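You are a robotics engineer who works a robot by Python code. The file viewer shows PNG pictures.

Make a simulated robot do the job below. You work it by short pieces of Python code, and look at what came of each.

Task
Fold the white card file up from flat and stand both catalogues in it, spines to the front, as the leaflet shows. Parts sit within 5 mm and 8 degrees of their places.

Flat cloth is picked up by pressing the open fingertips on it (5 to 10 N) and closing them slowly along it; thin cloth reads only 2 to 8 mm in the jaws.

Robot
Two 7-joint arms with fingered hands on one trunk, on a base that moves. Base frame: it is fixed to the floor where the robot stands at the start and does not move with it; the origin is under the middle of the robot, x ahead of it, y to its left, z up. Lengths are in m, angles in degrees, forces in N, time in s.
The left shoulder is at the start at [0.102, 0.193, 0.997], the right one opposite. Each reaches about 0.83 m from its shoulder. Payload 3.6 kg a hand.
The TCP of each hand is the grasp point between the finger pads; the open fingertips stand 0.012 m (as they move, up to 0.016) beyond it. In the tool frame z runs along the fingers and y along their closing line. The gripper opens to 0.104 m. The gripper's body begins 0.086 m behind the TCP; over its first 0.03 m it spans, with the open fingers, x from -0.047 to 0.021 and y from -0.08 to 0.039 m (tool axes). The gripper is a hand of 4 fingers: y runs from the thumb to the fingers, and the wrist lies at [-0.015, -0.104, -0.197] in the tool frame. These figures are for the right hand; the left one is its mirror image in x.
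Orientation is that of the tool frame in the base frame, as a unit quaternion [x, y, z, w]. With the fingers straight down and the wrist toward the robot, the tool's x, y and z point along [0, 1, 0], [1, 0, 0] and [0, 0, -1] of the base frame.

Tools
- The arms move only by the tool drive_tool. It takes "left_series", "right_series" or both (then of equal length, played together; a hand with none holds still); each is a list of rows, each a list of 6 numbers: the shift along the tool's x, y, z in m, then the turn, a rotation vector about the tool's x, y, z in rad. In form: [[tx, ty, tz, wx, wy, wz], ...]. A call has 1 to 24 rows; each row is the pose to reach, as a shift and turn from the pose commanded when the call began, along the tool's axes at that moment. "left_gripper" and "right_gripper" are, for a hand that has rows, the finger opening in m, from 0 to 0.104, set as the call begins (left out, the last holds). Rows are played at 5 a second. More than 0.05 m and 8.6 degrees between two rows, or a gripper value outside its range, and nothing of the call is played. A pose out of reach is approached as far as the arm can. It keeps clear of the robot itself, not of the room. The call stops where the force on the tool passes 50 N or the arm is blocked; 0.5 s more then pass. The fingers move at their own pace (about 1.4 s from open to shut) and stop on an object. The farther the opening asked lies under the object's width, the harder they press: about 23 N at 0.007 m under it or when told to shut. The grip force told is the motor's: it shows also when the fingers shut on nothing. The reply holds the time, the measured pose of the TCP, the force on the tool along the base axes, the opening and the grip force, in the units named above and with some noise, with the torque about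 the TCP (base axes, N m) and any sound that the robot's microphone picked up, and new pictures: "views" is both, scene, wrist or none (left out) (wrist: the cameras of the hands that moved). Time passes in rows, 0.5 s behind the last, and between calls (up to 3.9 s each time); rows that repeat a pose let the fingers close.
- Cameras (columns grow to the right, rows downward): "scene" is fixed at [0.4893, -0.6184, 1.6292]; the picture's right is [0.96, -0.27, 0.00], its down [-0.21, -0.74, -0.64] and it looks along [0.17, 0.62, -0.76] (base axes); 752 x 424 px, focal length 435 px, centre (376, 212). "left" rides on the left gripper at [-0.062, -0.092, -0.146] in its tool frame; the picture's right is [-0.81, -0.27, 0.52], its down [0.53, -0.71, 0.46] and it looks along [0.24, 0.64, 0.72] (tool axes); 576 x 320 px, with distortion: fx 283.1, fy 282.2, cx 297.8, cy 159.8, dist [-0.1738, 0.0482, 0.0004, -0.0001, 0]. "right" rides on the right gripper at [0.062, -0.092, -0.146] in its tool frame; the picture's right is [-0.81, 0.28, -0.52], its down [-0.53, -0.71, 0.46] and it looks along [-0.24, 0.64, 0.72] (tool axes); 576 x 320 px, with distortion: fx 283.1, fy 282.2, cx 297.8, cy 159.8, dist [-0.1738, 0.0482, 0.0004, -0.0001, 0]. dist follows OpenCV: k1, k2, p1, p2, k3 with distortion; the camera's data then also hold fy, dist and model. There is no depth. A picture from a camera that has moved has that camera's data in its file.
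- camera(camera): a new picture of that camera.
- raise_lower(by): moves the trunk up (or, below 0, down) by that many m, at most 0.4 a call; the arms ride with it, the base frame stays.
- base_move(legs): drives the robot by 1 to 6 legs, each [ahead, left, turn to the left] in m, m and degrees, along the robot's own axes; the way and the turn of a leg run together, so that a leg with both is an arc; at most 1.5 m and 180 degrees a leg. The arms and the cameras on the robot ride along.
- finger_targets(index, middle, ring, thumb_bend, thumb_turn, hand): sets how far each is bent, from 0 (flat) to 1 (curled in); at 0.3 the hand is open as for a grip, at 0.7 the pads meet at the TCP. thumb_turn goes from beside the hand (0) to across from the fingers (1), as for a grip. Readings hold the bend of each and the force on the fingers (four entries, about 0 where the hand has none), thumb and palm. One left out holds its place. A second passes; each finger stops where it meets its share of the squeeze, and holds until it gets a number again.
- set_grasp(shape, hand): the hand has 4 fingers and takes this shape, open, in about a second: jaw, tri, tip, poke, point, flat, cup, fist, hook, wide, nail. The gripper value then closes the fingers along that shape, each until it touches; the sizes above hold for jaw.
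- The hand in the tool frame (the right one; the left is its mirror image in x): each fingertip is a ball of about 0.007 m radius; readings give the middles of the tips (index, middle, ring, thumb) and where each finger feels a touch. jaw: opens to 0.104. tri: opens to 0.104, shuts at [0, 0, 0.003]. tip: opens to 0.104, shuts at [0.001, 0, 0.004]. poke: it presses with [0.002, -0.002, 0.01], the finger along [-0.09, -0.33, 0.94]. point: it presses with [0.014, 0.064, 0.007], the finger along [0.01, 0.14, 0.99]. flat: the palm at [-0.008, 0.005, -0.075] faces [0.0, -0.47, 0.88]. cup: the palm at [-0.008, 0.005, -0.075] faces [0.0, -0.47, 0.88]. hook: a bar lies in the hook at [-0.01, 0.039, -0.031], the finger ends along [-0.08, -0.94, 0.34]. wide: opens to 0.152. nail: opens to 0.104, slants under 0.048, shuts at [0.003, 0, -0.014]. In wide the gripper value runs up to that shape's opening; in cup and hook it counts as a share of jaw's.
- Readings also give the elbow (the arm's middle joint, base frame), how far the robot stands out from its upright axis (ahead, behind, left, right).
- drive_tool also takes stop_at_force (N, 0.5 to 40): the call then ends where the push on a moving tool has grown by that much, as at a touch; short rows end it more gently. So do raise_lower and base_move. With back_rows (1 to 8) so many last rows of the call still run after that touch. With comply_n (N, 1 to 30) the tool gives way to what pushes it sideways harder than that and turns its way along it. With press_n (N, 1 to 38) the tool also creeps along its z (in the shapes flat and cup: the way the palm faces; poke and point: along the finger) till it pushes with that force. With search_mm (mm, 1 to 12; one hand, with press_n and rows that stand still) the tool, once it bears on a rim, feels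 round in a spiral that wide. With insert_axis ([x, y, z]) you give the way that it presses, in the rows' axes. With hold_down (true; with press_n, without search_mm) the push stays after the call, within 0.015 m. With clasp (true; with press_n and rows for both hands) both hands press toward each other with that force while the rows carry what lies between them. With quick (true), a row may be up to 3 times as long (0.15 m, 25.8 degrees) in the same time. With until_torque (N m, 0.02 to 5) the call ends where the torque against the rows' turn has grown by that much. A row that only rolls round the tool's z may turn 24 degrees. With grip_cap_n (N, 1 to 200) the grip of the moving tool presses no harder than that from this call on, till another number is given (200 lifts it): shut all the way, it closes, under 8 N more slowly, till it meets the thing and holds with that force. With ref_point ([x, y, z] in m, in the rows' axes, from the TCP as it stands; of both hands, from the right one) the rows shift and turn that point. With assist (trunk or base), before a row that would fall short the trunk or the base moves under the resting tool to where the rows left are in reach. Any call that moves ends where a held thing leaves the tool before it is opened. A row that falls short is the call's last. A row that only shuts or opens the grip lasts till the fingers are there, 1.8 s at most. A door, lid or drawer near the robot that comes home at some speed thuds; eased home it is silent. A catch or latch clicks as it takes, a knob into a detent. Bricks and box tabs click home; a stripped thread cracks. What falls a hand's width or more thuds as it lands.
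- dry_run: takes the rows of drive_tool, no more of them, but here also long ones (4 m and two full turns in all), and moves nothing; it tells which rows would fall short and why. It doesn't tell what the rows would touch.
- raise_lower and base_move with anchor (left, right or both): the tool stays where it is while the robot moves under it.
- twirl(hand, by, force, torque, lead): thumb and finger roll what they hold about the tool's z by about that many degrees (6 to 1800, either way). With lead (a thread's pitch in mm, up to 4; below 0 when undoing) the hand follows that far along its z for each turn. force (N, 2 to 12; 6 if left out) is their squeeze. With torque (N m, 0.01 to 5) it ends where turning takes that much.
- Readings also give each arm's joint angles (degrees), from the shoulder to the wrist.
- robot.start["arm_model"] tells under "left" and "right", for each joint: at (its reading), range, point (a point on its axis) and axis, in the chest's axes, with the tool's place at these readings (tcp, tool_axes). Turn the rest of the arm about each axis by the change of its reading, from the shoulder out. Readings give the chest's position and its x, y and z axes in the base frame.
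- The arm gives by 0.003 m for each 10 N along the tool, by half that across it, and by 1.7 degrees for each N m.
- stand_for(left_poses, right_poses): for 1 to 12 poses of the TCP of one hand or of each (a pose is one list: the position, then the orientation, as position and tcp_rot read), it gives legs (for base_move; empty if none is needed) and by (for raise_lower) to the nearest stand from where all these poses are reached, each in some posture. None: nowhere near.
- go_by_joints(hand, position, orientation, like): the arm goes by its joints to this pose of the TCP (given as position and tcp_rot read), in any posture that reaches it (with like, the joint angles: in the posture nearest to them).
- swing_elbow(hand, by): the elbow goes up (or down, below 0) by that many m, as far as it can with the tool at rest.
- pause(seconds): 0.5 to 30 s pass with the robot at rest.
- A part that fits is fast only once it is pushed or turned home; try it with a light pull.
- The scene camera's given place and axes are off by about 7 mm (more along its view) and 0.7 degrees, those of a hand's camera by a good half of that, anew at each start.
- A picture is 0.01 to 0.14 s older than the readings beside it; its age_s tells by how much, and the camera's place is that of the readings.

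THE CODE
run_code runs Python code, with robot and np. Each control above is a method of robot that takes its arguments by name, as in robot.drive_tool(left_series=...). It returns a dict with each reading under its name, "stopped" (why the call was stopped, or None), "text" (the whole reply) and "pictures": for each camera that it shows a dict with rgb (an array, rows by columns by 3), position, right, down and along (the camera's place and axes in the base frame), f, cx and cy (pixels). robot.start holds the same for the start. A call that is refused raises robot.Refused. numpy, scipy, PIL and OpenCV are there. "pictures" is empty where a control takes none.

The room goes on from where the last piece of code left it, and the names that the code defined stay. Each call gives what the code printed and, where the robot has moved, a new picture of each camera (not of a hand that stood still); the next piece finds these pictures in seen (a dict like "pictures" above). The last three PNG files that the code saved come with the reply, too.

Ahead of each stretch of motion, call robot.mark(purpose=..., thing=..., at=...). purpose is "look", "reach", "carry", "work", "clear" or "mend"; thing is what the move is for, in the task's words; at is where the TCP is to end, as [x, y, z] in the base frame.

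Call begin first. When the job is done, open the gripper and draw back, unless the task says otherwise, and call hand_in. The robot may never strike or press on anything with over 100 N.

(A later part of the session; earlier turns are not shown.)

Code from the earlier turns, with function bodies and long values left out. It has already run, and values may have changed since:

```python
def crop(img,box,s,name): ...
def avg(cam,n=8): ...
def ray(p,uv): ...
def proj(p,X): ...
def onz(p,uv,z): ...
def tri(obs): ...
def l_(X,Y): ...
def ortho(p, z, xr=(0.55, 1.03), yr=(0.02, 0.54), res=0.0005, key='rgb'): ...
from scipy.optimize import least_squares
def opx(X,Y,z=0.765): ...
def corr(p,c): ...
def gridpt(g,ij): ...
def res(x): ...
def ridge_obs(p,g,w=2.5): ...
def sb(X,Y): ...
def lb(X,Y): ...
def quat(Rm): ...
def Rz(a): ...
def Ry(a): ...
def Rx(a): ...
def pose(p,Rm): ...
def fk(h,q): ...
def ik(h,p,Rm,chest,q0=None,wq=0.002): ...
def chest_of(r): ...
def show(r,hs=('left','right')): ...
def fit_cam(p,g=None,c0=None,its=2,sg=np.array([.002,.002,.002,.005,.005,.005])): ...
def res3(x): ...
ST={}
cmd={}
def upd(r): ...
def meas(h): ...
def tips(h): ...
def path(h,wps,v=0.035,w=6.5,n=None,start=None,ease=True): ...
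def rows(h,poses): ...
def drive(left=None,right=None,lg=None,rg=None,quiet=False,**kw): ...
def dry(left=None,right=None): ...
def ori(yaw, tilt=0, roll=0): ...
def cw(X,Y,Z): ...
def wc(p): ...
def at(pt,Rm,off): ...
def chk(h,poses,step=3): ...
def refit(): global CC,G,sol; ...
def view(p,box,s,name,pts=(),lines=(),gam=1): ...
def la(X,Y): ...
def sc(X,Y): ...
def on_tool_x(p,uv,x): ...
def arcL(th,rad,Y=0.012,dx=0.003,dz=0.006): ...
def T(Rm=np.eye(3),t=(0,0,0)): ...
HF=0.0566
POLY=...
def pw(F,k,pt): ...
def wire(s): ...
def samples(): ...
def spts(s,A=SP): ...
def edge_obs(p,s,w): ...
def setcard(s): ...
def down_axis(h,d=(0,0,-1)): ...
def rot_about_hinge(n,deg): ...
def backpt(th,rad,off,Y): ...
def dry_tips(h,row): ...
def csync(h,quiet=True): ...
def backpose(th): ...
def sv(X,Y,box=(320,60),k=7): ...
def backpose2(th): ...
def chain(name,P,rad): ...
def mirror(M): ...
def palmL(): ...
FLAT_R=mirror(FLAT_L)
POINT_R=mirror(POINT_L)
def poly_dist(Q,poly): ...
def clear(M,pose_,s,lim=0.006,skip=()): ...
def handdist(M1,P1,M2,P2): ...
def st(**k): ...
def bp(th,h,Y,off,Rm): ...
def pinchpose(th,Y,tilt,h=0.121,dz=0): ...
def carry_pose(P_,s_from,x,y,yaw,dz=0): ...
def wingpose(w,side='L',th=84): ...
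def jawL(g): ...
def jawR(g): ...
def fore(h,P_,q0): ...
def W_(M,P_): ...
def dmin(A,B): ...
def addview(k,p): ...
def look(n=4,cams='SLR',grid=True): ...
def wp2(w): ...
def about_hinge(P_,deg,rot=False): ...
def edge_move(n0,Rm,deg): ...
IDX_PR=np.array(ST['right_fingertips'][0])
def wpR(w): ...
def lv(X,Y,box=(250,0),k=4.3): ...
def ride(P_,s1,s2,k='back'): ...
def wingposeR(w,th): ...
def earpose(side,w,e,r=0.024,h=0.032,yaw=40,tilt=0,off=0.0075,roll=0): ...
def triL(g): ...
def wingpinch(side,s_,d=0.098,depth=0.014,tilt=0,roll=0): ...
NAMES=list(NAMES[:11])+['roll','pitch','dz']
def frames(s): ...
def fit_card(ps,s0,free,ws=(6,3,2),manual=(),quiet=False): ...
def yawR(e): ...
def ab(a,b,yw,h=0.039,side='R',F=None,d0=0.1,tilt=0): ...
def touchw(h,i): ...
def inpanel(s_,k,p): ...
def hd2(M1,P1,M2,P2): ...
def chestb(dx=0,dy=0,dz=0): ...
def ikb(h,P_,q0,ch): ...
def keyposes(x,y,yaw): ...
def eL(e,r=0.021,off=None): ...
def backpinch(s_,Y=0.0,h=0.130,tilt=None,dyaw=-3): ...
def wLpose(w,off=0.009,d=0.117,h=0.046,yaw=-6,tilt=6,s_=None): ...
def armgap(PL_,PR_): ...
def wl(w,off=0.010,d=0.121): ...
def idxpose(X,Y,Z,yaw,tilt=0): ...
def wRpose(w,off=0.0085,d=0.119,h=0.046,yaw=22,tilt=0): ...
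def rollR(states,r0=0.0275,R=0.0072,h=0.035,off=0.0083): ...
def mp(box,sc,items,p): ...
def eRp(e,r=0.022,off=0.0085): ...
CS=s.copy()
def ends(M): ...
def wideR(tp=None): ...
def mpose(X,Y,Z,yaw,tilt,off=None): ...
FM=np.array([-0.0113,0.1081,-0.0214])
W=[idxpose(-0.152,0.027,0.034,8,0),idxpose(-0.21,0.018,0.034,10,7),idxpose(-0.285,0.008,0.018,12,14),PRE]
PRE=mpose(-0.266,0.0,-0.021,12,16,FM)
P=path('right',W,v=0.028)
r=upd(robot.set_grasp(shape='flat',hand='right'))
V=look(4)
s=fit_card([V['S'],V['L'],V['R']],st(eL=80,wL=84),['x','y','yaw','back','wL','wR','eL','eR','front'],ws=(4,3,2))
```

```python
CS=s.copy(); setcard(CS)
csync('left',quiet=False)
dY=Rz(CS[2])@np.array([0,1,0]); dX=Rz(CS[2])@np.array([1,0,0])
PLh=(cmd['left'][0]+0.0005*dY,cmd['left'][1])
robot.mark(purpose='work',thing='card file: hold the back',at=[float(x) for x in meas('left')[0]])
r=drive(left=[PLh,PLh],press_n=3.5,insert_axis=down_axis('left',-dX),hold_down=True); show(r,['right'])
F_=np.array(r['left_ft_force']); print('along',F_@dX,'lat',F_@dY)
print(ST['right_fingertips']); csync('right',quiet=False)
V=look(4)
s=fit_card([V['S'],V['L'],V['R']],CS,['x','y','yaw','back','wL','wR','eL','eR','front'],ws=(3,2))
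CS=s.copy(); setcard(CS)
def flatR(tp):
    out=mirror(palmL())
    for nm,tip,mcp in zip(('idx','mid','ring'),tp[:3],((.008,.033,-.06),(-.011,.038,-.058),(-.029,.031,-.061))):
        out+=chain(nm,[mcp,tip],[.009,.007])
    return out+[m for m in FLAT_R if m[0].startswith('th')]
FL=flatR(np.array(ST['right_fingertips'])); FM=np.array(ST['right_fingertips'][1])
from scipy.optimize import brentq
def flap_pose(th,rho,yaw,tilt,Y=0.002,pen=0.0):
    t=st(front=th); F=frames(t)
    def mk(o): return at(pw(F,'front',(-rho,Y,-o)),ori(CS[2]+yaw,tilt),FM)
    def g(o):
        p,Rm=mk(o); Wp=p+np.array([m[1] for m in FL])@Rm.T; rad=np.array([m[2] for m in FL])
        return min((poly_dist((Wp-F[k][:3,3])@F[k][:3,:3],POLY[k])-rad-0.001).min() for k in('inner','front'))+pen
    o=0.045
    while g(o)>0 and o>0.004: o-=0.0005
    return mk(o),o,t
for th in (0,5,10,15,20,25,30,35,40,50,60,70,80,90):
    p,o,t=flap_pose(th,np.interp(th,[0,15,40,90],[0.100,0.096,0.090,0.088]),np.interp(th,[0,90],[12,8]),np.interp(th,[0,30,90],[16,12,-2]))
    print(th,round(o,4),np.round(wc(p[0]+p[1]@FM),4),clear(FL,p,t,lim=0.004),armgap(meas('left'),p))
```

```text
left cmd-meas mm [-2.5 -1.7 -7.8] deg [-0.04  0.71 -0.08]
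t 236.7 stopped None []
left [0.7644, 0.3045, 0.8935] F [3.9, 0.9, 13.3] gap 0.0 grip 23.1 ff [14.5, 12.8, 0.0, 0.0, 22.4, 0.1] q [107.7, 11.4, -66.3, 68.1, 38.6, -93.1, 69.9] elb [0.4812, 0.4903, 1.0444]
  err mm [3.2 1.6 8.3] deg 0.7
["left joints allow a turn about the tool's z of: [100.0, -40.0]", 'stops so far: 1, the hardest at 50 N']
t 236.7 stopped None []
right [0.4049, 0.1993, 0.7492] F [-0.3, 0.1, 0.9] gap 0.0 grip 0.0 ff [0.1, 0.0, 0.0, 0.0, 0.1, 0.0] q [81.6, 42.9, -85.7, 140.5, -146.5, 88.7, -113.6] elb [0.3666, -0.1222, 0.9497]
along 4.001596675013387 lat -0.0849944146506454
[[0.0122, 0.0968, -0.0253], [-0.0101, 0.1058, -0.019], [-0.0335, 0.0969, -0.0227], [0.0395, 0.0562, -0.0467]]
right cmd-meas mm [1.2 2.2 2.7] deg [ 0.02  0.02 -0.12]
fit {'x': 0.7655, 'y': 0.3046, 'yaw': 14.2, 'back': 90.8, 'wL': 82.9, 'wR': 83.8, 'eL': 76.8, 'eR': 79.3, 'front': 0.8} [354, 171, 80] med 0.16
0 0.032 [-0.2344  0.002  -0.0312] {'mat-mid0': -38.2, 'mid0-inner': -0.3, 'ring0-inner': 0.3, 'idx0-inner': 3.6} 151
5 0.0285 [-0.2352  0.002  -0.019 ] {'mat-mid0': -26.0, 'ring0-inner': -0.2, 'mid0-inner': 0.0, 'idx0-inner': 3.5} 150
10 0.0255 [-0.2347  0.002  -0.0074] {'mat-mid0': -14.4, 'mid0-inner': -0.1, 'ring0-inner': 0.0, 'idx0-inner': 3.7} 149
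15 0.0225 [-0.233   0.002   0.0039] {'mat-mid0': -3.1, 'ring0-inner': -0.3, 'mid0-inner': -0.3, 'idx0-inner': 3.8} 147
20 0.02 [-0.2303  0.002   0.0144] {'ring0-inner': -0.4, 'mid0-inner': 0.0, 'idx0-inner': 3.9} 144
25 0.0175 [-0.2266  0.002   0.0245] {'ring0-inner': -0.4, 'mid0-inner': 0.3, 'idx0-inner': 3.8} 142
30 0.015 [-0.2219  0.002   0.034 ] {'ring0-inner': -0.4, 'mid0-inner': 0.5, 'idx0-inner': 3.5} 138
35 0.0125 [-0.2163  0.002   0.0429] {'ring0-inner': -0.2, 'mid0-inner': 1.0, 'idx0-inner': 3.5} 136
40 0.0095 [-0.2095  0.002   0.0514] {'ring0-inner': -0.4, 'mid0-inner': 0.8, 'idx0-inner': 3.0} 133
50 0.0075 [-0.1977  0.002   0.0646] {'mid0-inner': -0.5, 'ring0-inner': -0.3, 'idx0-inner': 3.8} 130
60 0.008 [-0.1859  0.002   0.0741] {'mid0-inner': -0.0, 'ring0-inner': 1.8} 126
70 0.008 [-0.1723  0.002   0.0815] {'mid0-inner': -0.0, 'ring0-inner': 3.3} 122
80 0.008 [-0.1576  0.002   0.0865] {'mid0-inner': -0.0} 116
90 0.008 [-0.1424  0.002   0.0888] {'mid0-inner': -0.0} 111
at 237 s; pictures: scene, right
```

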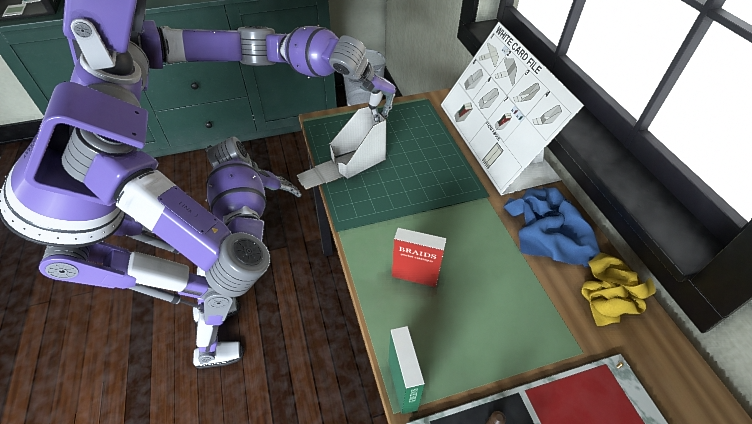

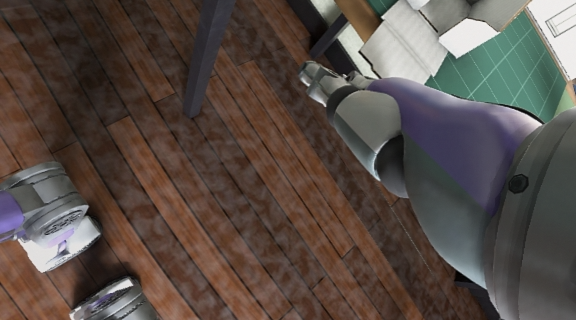

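```python
def fp(th): return flap_pose(th,np.interp(th,[0,15,40,90],[0.100,0.097,0.092,0.090]),np.interp(th,[0,90],[12,8]),np.interp(th,[0,30,90],[16,12,-2]))[0]
A=[mpose(-0.262,0.001,-0.028,12,16,FM),mpose(-0.250,0.002,-0.032,12,16,FM),mpose(-0.239,0.002,-0.033,12,16,FM)]
P=A+[fp(th) for th in (0,2.5,5,8,11,14,17,20,23,26,29.5,33,37,41,45)]
chk('right',P,4); dry(right=P)
robot.mark(purpose='work',thing='card file: fold the front wall up',at=[float(x) for x in P[-1][0]])
r=drive(right=P); show(r,['left']); print(ST['right_touch'])
V=look(4)
s=fit_card([V['S'],V['L'],V['R']],st(front=42),['x','y','yaw','back','wL','wR','eL','eR','front','strip','inner'],ws=(6,4,2))
view(V['R'],(150,0,460,240),3,'c.png',lines=wire(s),pts=tips('right')[:3])
view(V['S'],(280,90,400,210),8,'a.png',lines=wire(s))
view(V['S'],(280,90,400,210),8,'b.png')
```

```text
right 0 [0.411 0.203 0.747] [  82.   42.  -85.  139. -146.   88. -114.] 0.0 elb [ 0.37 -0.12  0.95] wr [0.38 0.17 0.97]
right 4 [0.437 0.211 0.75 ] [  84.   40.  -84.  134. -143.   87. -116.] 0.0 elb [ 0.38 -0.11  0.95] wr [0.4  0.18 0.97]
right 8 [0.437 0.212 0.774] [  86.   41.  -82.  138. -142.   89. -114.] 0.0 elb [ 0.38 -0.11  0.96] wr [0.4  0.18 0.99]
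right 12 [0.444 0.214 0.796] [  88.   40.  -80.  139. -139.   92. -113.] 0.0 elb [ 0.39 -0.11  0.97] wr [0.4  0.18 1.01]
right 16 [0.46  0.22  0.817] [  90.   39.  -78.  140. -139.   92. -113.] 0.0 elb [ 0.4  -0.11  0.98] wr [0.4  0.18 1.03]
right 17 [0.464 0.221 0.821] [  90.   39.  -77.  140. -139.   92. -113.] 0.0 elb [ 0.4  -0.11  0.98] wr [0.4  0.18 1.03]
every row is in reach
right fingertips at the last pose, as now bent (base frame): [[0.55, 0.272, 0.832], [0.566, 0.255, 0.824], [0.568, 0.231, 0.831], [0.505, 0.284, 0.859]]
t 240.7 stopped None []
right [0.4642, 0.2202, 0.8214] F [-1.1, -0.8, -0.4] gap 0.0 grip 0.1 ff [0.1, 1.3, 0.0, 0.0, 0.1, 0.1] q [90.5, 39.4, -77.2, 139.4, -138.5, 92.2, -113.1] elb [0.4019, -0.1059, 0.9797]
  err mm [ 0.3 -1.   0.4] deg 0.1
["right joints allow a turn about the tool's z of: [300.0, -40.0]", 'stops so far: 1, the hardest at 50 N']
t 240.7 stopped None []
left [0.7652, 0.3053, 0.8926] F [1.9, 2.8, 12.3] gap 0.0 grip 23.1 ff [13.7, 10.4, 0.1, 0.0, 21.4, 0.0] q [107.7, 11.3, -66.3, 67.5, 38.5, -93.0, 69.6] elb [0.4812, 0.4903, 1.0444]
[None, [-0.0151, 0.1103, -0.0247], None, None]
fit {'x': 0.7643, 'y': 0.304, 'yaw': 15.3, 'back': 89.5, 'wL': 82.4, 'wR': 83.8, 'eL': 72.5, 'eR': 79.7, 'front': 42.4, 'strip': -30.4, 'inner': 52.7} [339, 176, 35] med 0.15
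at 241 s; pictures: scene, right, c.png, a.png, b.png
```

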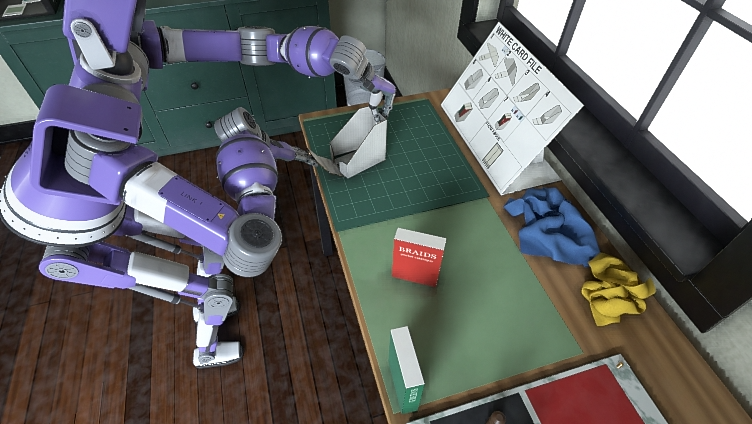

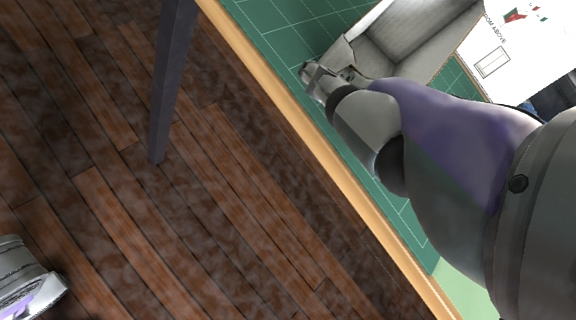

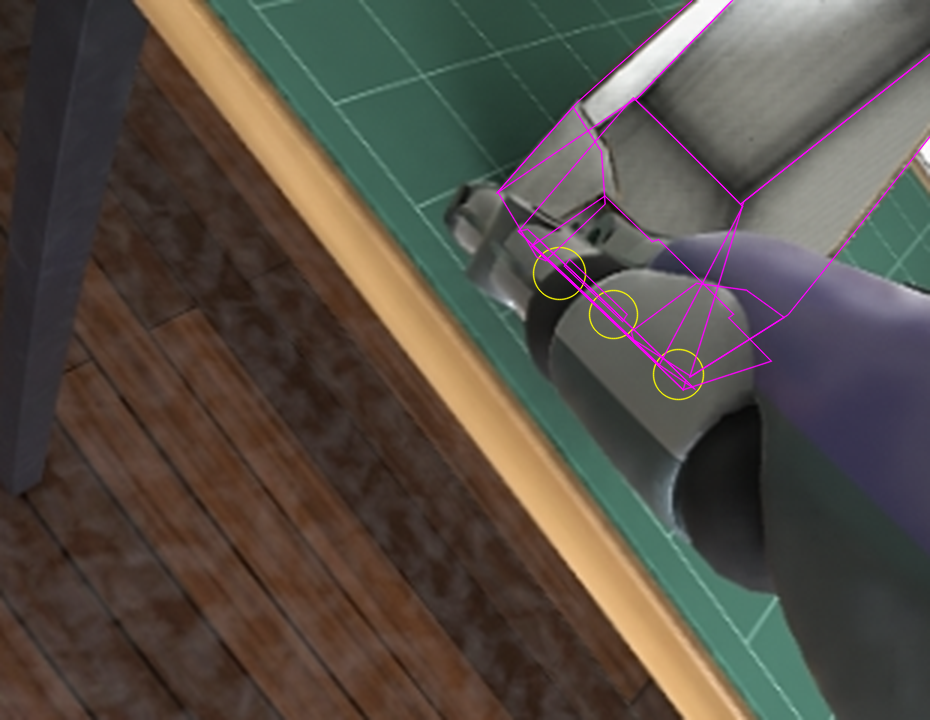

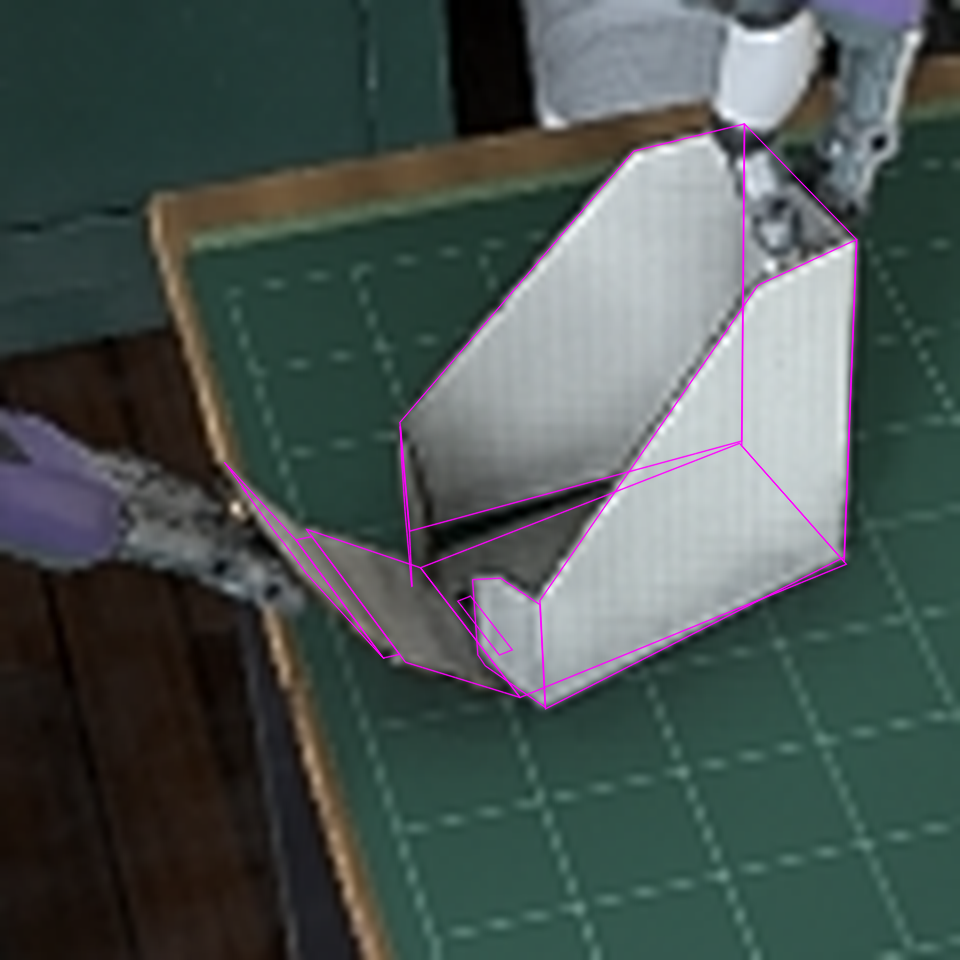

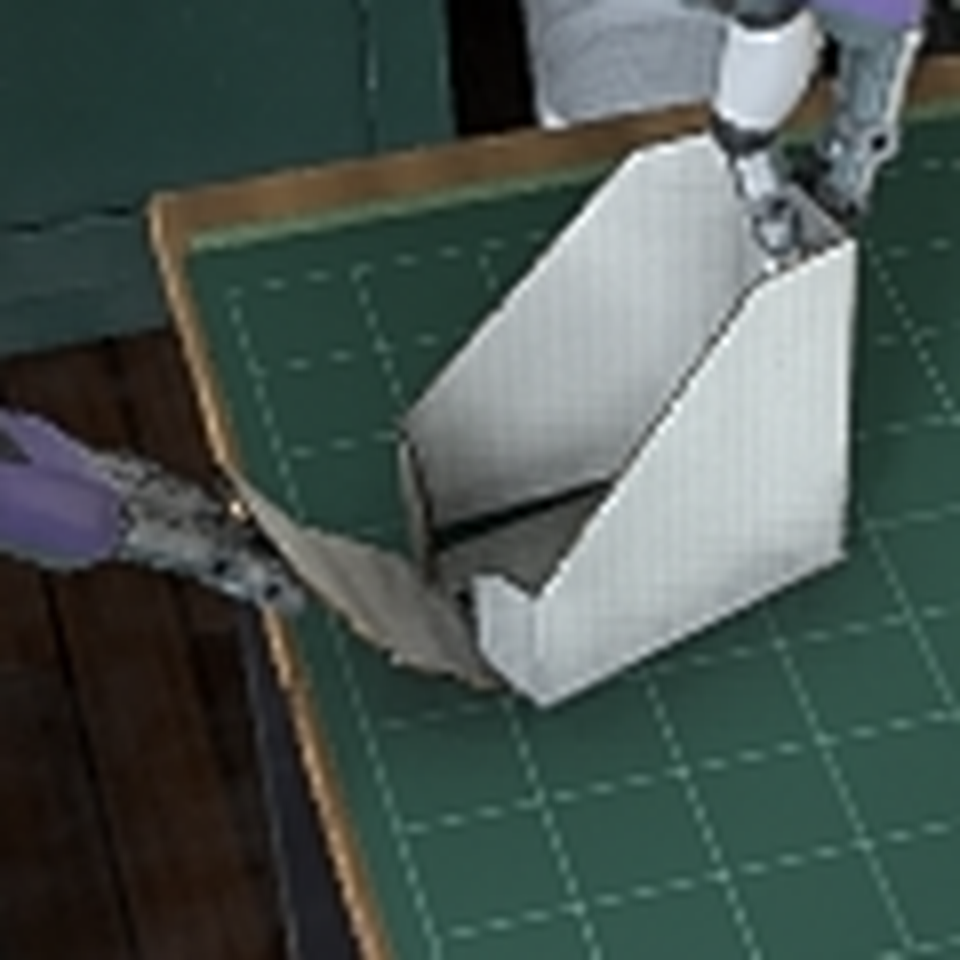

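```python
t=s.copy(); t[8:11]=(37,12,12)
for it in range(2):
    t=fit_card([V['S'],V['L'],V['R']],t,['x','y','yaw','back','wL','wR','eL','eR','front','inner','pitch','roll'],ws=(3,2))
s=t; print(inpanel(s,'inner',tips('right')[1]),inpanel(s,'inner',tips('right')[2]),inpanel(s,'inner',tips('right')[0]))
view(V['S'],(300,130,370,195),13,'a.png',lines=wire(s))
F=frames(s)
for sd,sg in(('L',1),('R',-1)): print(sd,'corner',inpanel(s,'floor',pw(F,'e'+sd,(0.003,0,0))),'tip',inpanel(s,'floor',pw(F,'e'+sd,(0.003,sg*0.030,0))),inpanel(s,'front',pw(F,'e'+sd,(0.003,sg*0.030,0))))
```

```text
fit {'x': 0.7642, 'y': 0.304, 'yaw': 15.2, 'back': 91.4, 'wL': 82.4, 'wR': 83.8, 'eL': 66.1, 'eR': 79.9, 'front': 33.5, 'inner': 1255.9, 'pitch': 2.0, 'roll': 0.0} [340, 172, 37] med 0.16
fit {'x': 0.7643, 'y': 0.304, 'yaw': 15.2, 'back': 91.4, 'wL': 82.5, 'wR': 83.7, 'eL': 66.1, 'eR': 79.9, 'front': 33.4, 'inner': 1253.8, 'pitch': 2.0, 'roll': 0.0} [354, 174, 35] med 0.16
[25.7  4.6 -0.7] [ 32.3 -19.7  -1.1] [39.2 25.5  1.5]
L corner [-130.6   54.1   -0.3] tip [-146.2   28.5   -0.7] [-9.5 28.5 -7.1]
R corner [-130.9  -51.2   -0.3] tip [-139.4  -22.4   -0.5] [ -3.9 -22.4  -3.1]
at 241 s; pictures: a.png
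```

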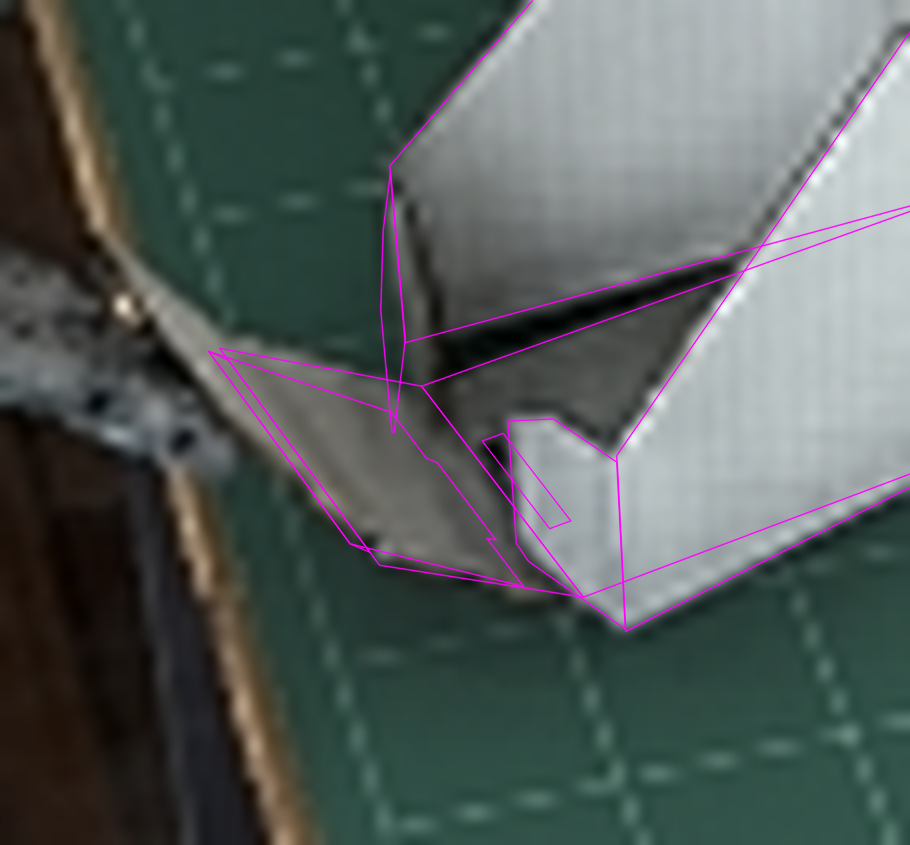

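```python
def fit2(ps,s0,free,ws=(3,2),manual=(),touch=(),lim=20,quiet=False,tie=True):
    s=np.array(s0,float); ix=[NAMES.index(f) for f in free]; sc_=np.array([.02,.02,10]+[30]*8+[5,3,.005])[ix]
    lo=s[ix]-np.array([.03,.03,15]+[lim]*8+[5,4,.005])[ix]; hi=2*s[ix]-lo
    for w in ws:
        O=[edge_obs(p,s,w) for p in ps] if w else [np.zeros((0,5))]*len(ps); s00=s.copy()
        def f(x):
            t=s.copy();t[ix]=x;W=spts(t);F=frames(t)
            return np.concatenate([((proj(p,W[o[:,0].astype(int)])-o[:,1:3])*o[:,3:]).sum(1)/0.6 for p,o in zip(ps,O) if len(o)]+[(proj(p,pw(F,k,q))[0]-uv)/0.4 for p,k,q,uv in manual]*3+[np.repeat((inpanel_(t,k,p)[2]-o)/0.001,6) for k,p,o in touch]+[(x-s00[ix])/sc_]+([np.repeat((t[9]-t[10])/15,2)] if tie else []))
        so=least_squares(f,np.clip(s[ix],lo+1e-6,hi-1e-6),loss='cauchy' if w else 'linear',x_scale=sc_,bounds=(lo,hi)); s[ix]=so.x
    if not quiet: print('fit',{NAMES[i]:float(round(s[i],4 if i in(0,1,13) else 1)) for i in ix},[len(o) for o in O],'med',round(np.median(np.abs(so.fun))*.6,2))
    return s
def inpanel_(s_,k,p): return (np.linalg.inv(frames(s_)[k])@np.r_[p,1])[:3]
t=s.copy(); t[6]=88; t[8:11]=(35,13,13); t[12]=1.5
s=fit2([V['S'],V['L'],V['R']],t,['x','y','yaw','back','wL','wR','eL','eR','front','strip','inner','pitch'],ws=(2,2,1.5),touch=[('inner',tips('right')[1],-0.008)])
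print(inpanel(s,'inner',tips('right')[1]))
view(V['S'],(300,130,370,195),13,'a.png',lines=wire(s))
view(V['R'],(280,20,420,140),7,'c.png',lines=wire(s),pts=tips('right')[:3])
```

```text
fit {'x': 0.7641, 'y': 0.3039, 'yaw': 15.2, 'back': 91.0, 'wL': 82.4, 'wR': 83.8, 'eL': 91.6, 'eR': 80.2, 'front': 36.4, 'strip': 7.1, 'inner': 16.9, 'pitch': 1.5} [333, 170, 34] med 0.15
[-24.1   4.7  -9.8]
at 241 s; pictures: a.png, c.png
```

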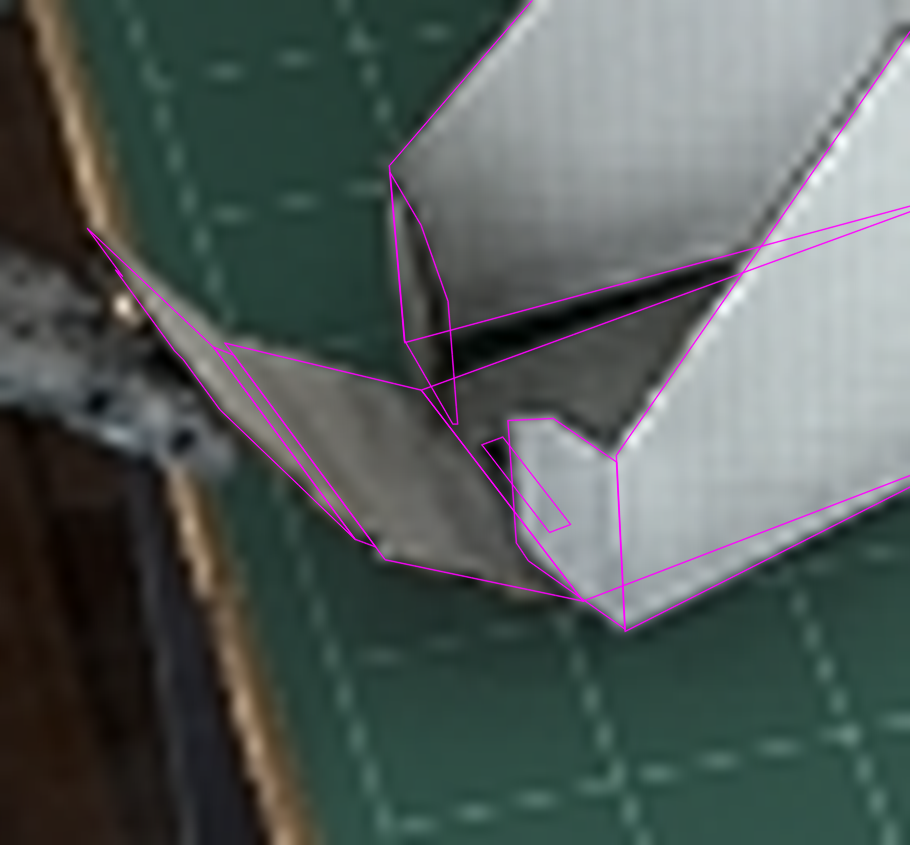

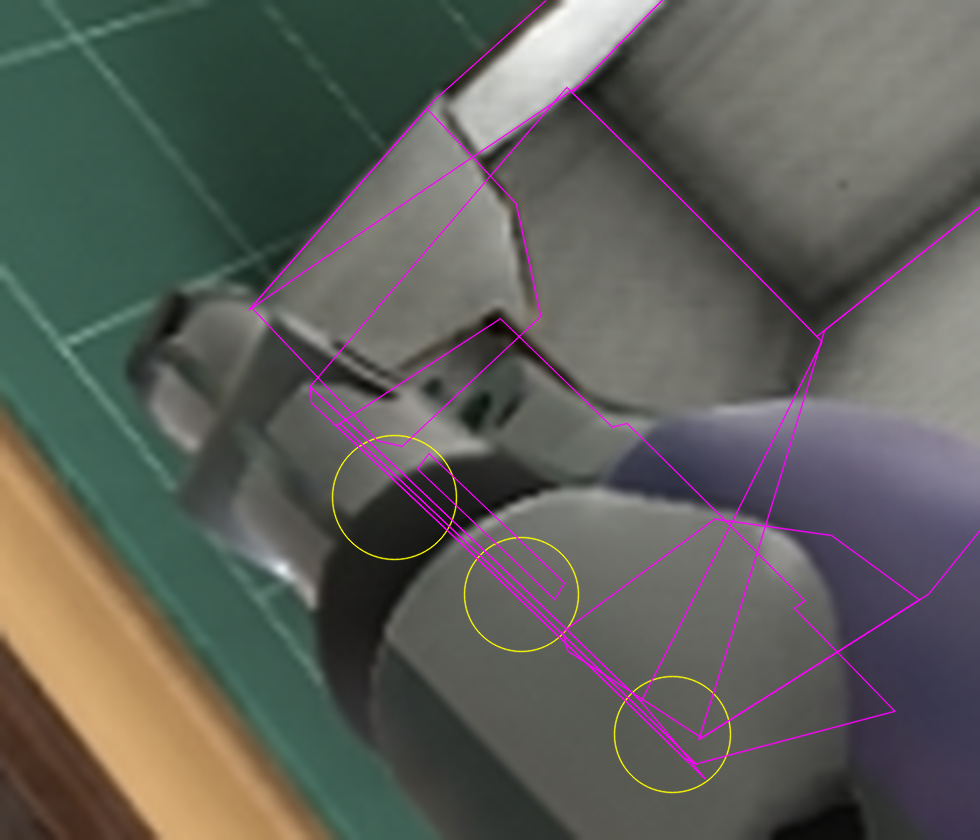

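```python
CS=s.copy(); setcard(CS); csync('right',quiet=False)
c0=inpanel_(CS,'inner',cmd['right'][0]+cmd['right'][1]@FM); print(c0)
P=[]
for u in np.linspace(0,1,13)[1:]:
    t=st(front=CS[8]+(90-CS[8])*u,pitch=CS[12]*(1-u))
    P.append(at(pw(frames(t),'inner',c0+u*np.array([0.001,-0.002,0.001])),ori(CS[2]+9-3*u,8.5-8.5*u),FM))
    print(np.round(wc(P[-1][0]+P[-1][1]@FM),4),clear(FL,P[-1],t,lim=0.004))
chk('right',P,4); print(armgap(meas('left'),P[-1]))
robot.mark(purpose='work',thing='card file: fold the front wall up',at=[float(x) for x in P[-1][0]])
r=drive(right=P); show(r,['left']); print(ST['right_touch'])
V=look(4)
s=fit2([V['S'],V['L'],V['R']],st(front=86,strip=14,inner=14,pitch=0.5,eL=95,eR=92,wL=83,wR=84),['x','y','yaw','back','wL','wR','eL','eR','front','strip','inner','pitch'],ws=(4,3,2),touch=[('inner',tips('right')[1],-0.009)])
view(V['R'],(240,0,460,180),4,'c.png',lines=wire(s),pts=tips('right')[:3])
view(V['S'],(300,110,390,195),11,'a.png',lines=wire(s))
view(V['S'],(300,110,390,195),11,'b.png')
```

```text
right cmd-meas mm [-0.3  0.5 -0.1] deg [ 0.   -0.12 -0.08]
[-0.02399611  0.00533408 -0.01036401]
[-0.1993  0.0052  0.0647] {'mid0-inner': 2.3}
[-0.1945  0.005   0.069 ] {'mid0-inner': 2.2}
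[-0.1893  0.0048  0.073 ] {'mid0-inner': 2.1}
[-0.1837  0.0047  0.0766] {'mid0-inner': 2.0}
[-0.178   0.0045  0.0798] {'mid0-inner': 1.9}
[-0.1719  0.0043  0.0825] {'mid0-inner': 1.9}
[-0.1657  0.0042  0.0847] {'mid0-inner': 1.8}
[-0.1593  0.004   0.0864] {'mid0-inner': 1.7}
[-0.1528  0.0038  0.0877] {'mid0-inner': 1.6}
[-0.1462  0.0037  0.0884] {'mid0-inner': 1.5}
[-0.1395  0.0035  0.0886] {'mid0-inner': 1.4}
[-0.1328  0.0033  0.0884] {'mid0-inner': 1.4}
right 0 [0.468 0.222 0.825] [  91.   39.  -77.  139. -139.   92. -113.] 0.0 elb [ 0.4  -0.11  0.98] wr [0.4  0.18 1.03]
right 4 [0.489 0.229 0.834] [  92.   38.  -76.  137. -140.   91. -113.] 0.0 elb [ 0.41 -0.1   0.98] wr [0.41 0.18 1.04]
right 8 [0.513 0.237 0.837] [  92.   37.  -76.  134. -143.   89. -114.] 0.0 elb [ 0.41 -0.1   0.98] wr [0.43 0.19 1.04]
right 11 [0.533 0.243 0.834] [  92.   36.  -76.  131. -145.   87. -114.] 0.0 elb [ 0.41 -0.09  0.98] wr [0.44 0.19 1.03]
97
t 243.6 stopped None []
right [0.5332, 0.2421, 0.8332] F [-1.6, -0.8, 0.6] gap 0.0 grip 0.0 ff [0.0, 2.5, 0.1, 0.1, 0.0, 0.0] q [92.3, 35.9, -76.4, 131.2, -145.8, 87.4, -114.0] elb [0.415, -0.0905, 0.9795]
  err mm [ 0.4 -1.4 -0.7] deg 0.4
["right joints allow a turn about the tool's z of: [100.0, -50.0]", 'stops so far: 1, the hardest at 50 N']
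t 243.6 stopped None []
left [0.7624, 0.3038, 0.8919] F [4.8, -0.1, 11.0] gap 0.0 grip 22.3 ff [15.0, 12.7, 0.1, 0.0, 23.0, 0.0] q [107.5, 11.4, -66.3, 68.3, 38.4, -93.3, 70.0] elb [0.482, 0.4883, 1.042]
[None, [-0.0151, 0.1148, -0.0203], None, None]
fit {'x': 0.7635, 'y': 0.3036, 'yaw': 16.7, 'back': 90.6, 'wL': 81.1, 'wR': 84.7, 'eL': 86.6, 'eR': 81.8, 'front': 70.1, 'strip': 34.0, 'inner': 34.0, 'pitch': -0.2} [388, 176, 149] med 0.2
at 244 s; pictures: scene, right, c.png, a.png, b.png
```

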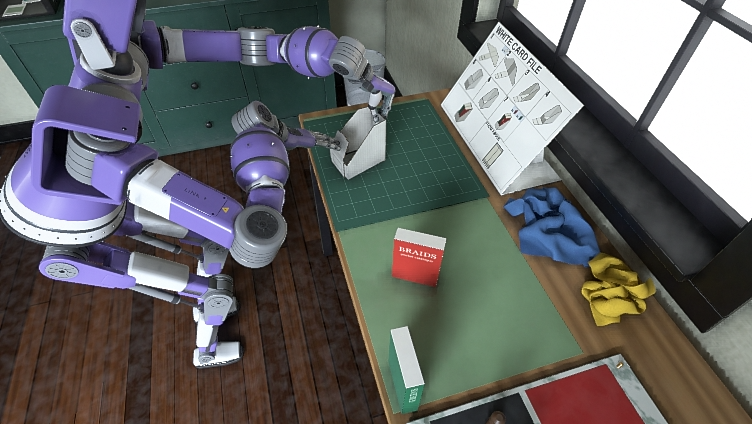

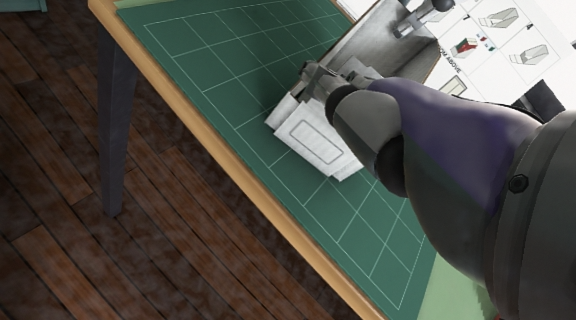

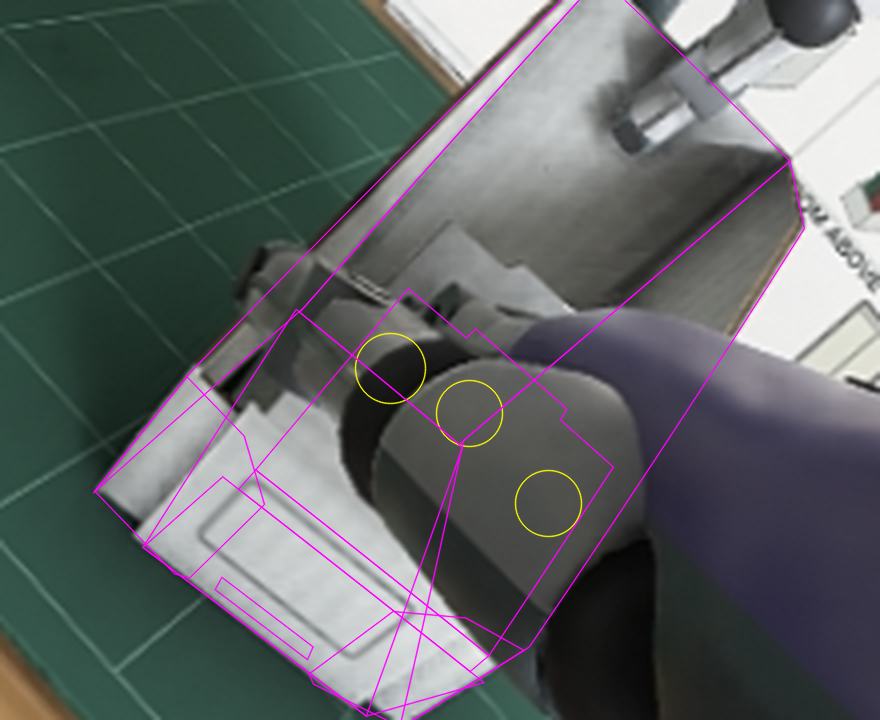

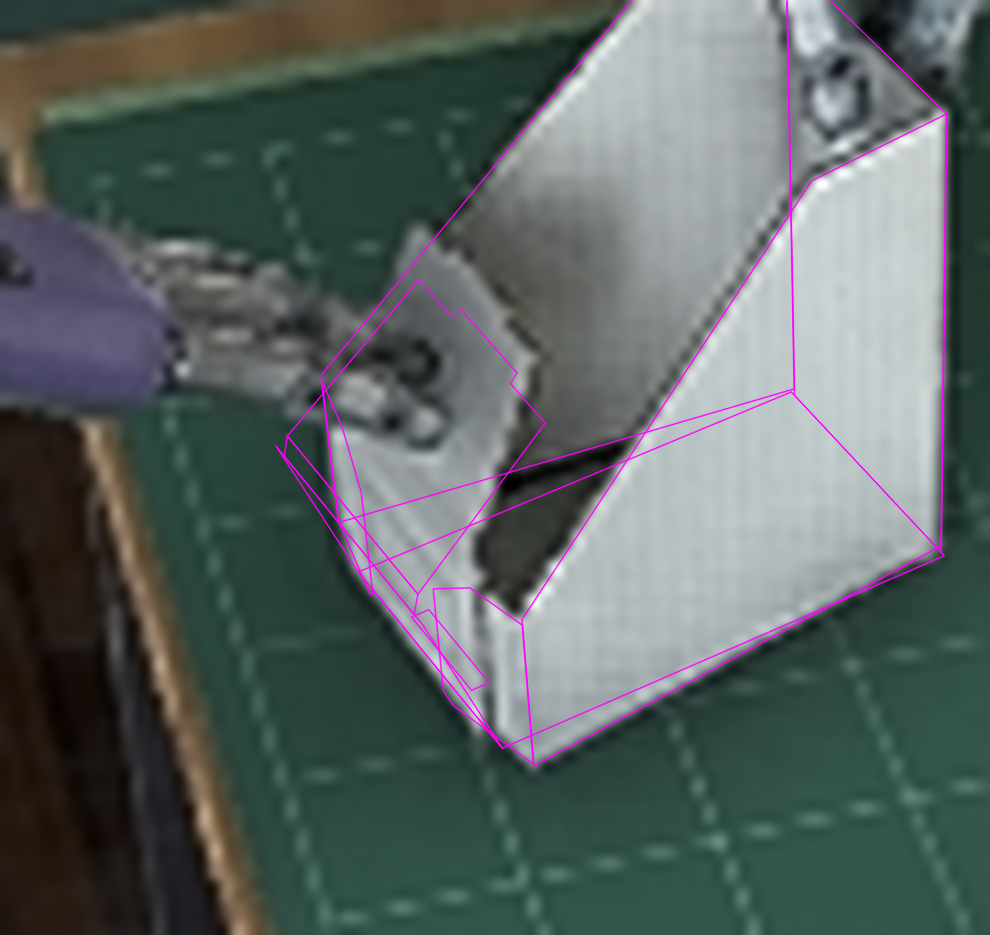

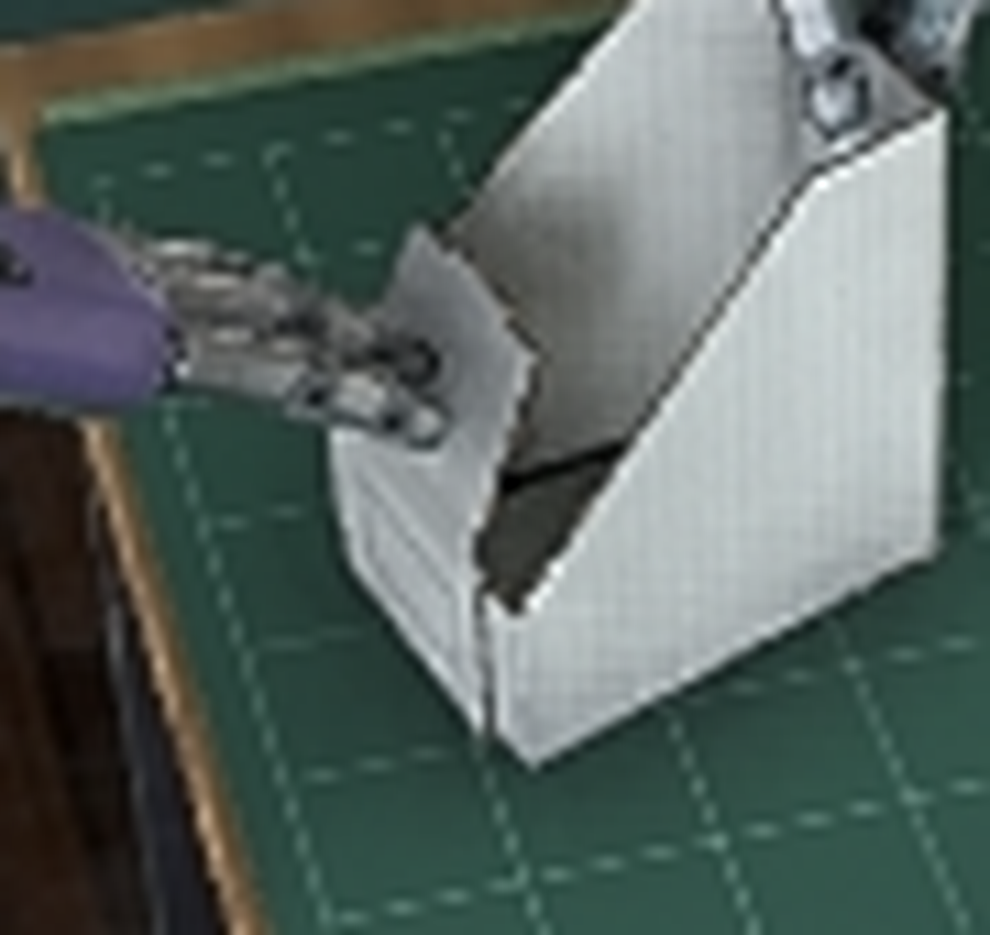

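```python
man=mp((240,0),4,[('front',(-HF,0.0384,-0.001),(247,403)),('front',(0,0.0384,-0.001),(133,535)),('front',(-HF,-0.0384,-0.001),(495,662)),('inner',(-0.0526,0.0315,0),(447,220)),('inner',(-0.0556,0.014,0),(522,265))],V['R'])+mp((300,110),11,[('inner',(-0.0526,0.0315,0),(418,226)),('front',(-HF,-0.0384,0),(474,590)),('front',(0,-0.0384,0),(483,738))],V['S'])
t=s.copy(); t[6:11]=(99,95,88,18,18)
t=fit2([V['S'],V['L'],V['R']],t,['front','strip','inner','yaw'],ws=(0,),manual=man)
s=fit2([V['S'],V['L'],V['R']],t,['x','y','yaw','back','wL','wR','front','strip','inner','pitch'],ws=(2,1.5),manual=man,lim=10)
print([inpanel(s,'inner',p) for p in tips('right')[:3]], inpanel(s,'inner',touchw('right',1)))
view(V['R'],(240,0,460,200),4,'c.png',lines=wire(s),pts=tips('right')[:3])
view(V['S'],(300,110,390,195),11,'a.png',lines=wire(s))
```

```text
fit {'front': 86.7, 'strip': 27.3, 'inner': 2.2, 'yaw': 15.3} [0, 0, 0] med 1.13
fit {'x': 0.7635, 'y': 0.3033, 'yaw': 15.6, 'back': 90.6, 'wL': 82.1, 'wR': 83.8, 'front': 86.8, 'strip': 18.1, 'inner': 12.2, 'pitch': -0.1} [348, 169, 131] med 0.22
[array([-24.6,  24.6, -20.6]), array([-27.2,   3.4,  -7.9]), array([-24.6, -20.9, -15.4])] [-29.7  -0.8  -0.1]
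at 244 s; pictures: c.png, a.png
```

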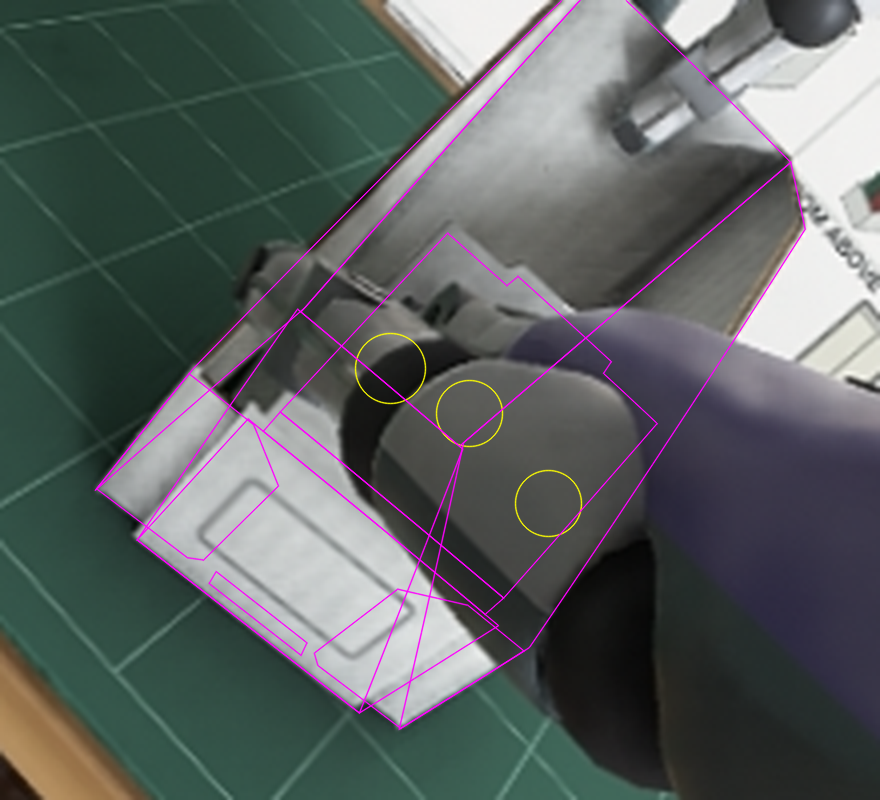

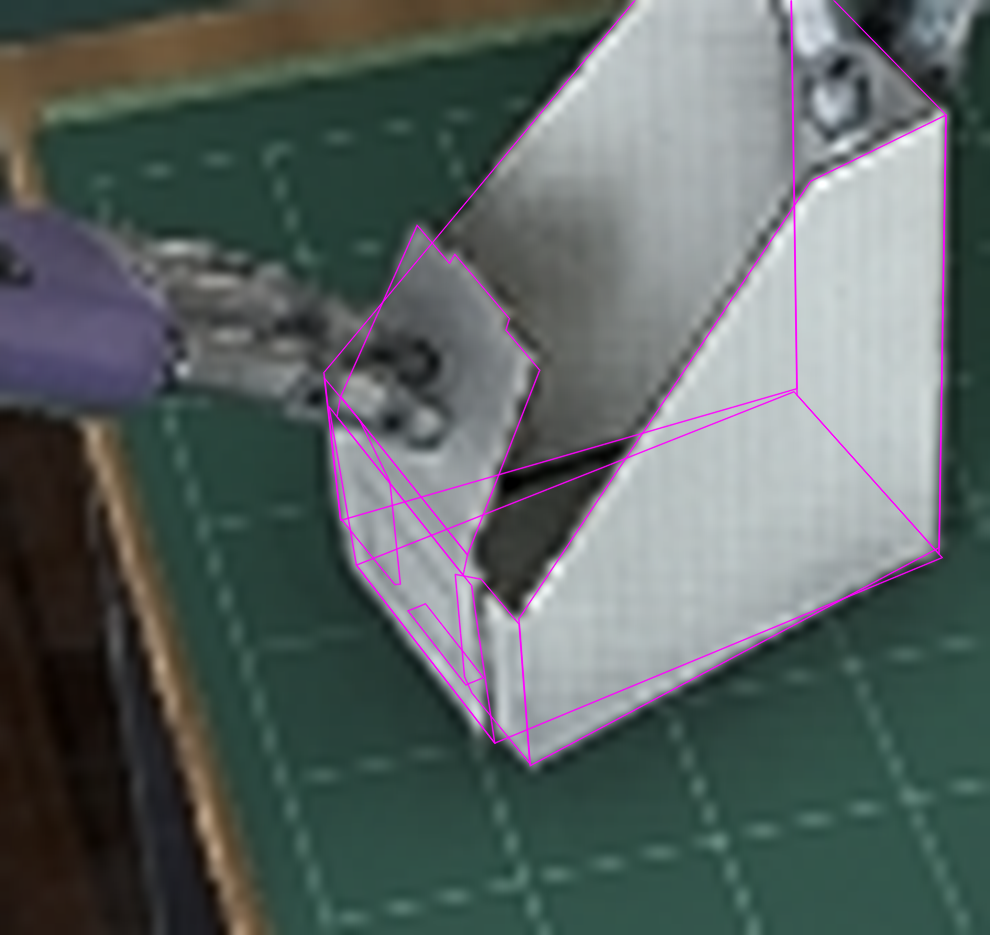

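```python
CS=s.copy(); setcard(CS)
print(clear(jawR(0.104),meas('right'),CS,lim=0.03))
robot.mark(purpose='work',thing='card file: roll the inner wall over the ears',at=[float(x) for x in cw(-0.131,0.008,0.03)])
r=upd(robot.set_grasp(shape='jaw',hand='right')); show(r); print(ST['right_fingertips'])
V=look(4)
s=fit2([V['S'],V['L'],V['R']],st(front=80,strip=10,inner=8),['x','y','yaw','back','wL','wR','front','strip','inner'],ws=(6,4,2))
view(V['R'],(240,0,460,200),4,'c.png',lines=wire(s),pts=tips('right')[:3])
view(V['S'],(300,110,390,195),11,'a.png',lines=wire(s))
```

```text
{}
t 244.5 stopped None []
left [0.7623, 0.3036, 0.8916] F [2.6, 0.2, 10.4] gap 0.0 grip 23.1 ff [15.7, 11.0, 0.1, 0.0, 23.1, 0.1] q [107.5, 11.4, -66.3, 68.3, 38.4, -93.3, 70.0] elb [0.482, 0.4883, 1.042]
right [0.5332, 0.2423, 0.8328] F [-0.7, 0.1, 0.4] gap 0.0975 grip 0.1 ff [0.1, 0.3, 0.0, 0.0, 0.0, 0.0] q [92.3, 35.9, -76.4, 131.1, -145.6, 87.3, -114.1] elb [0.4112, -0.0877, 0.982]
[[0.0061, 0.0613, 0.002], [-0.0106, 0.0623, 0.0033], [-0.0278, 0.0647, -0.0022], [0.008, -0.0537, 0.0027]]
fit {'x': 0.7624, 'y': 0.3033, 'yaw': 16.2, 'back': 90.6, 'wL': 81.3, 'wR': 84.4, 'front': 65.8, 'strip': 30.0, 'inner': 28.0} [331, 175, 99] med 0.22
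at 252 s; pictures: scene, right, c.png, a.png
```

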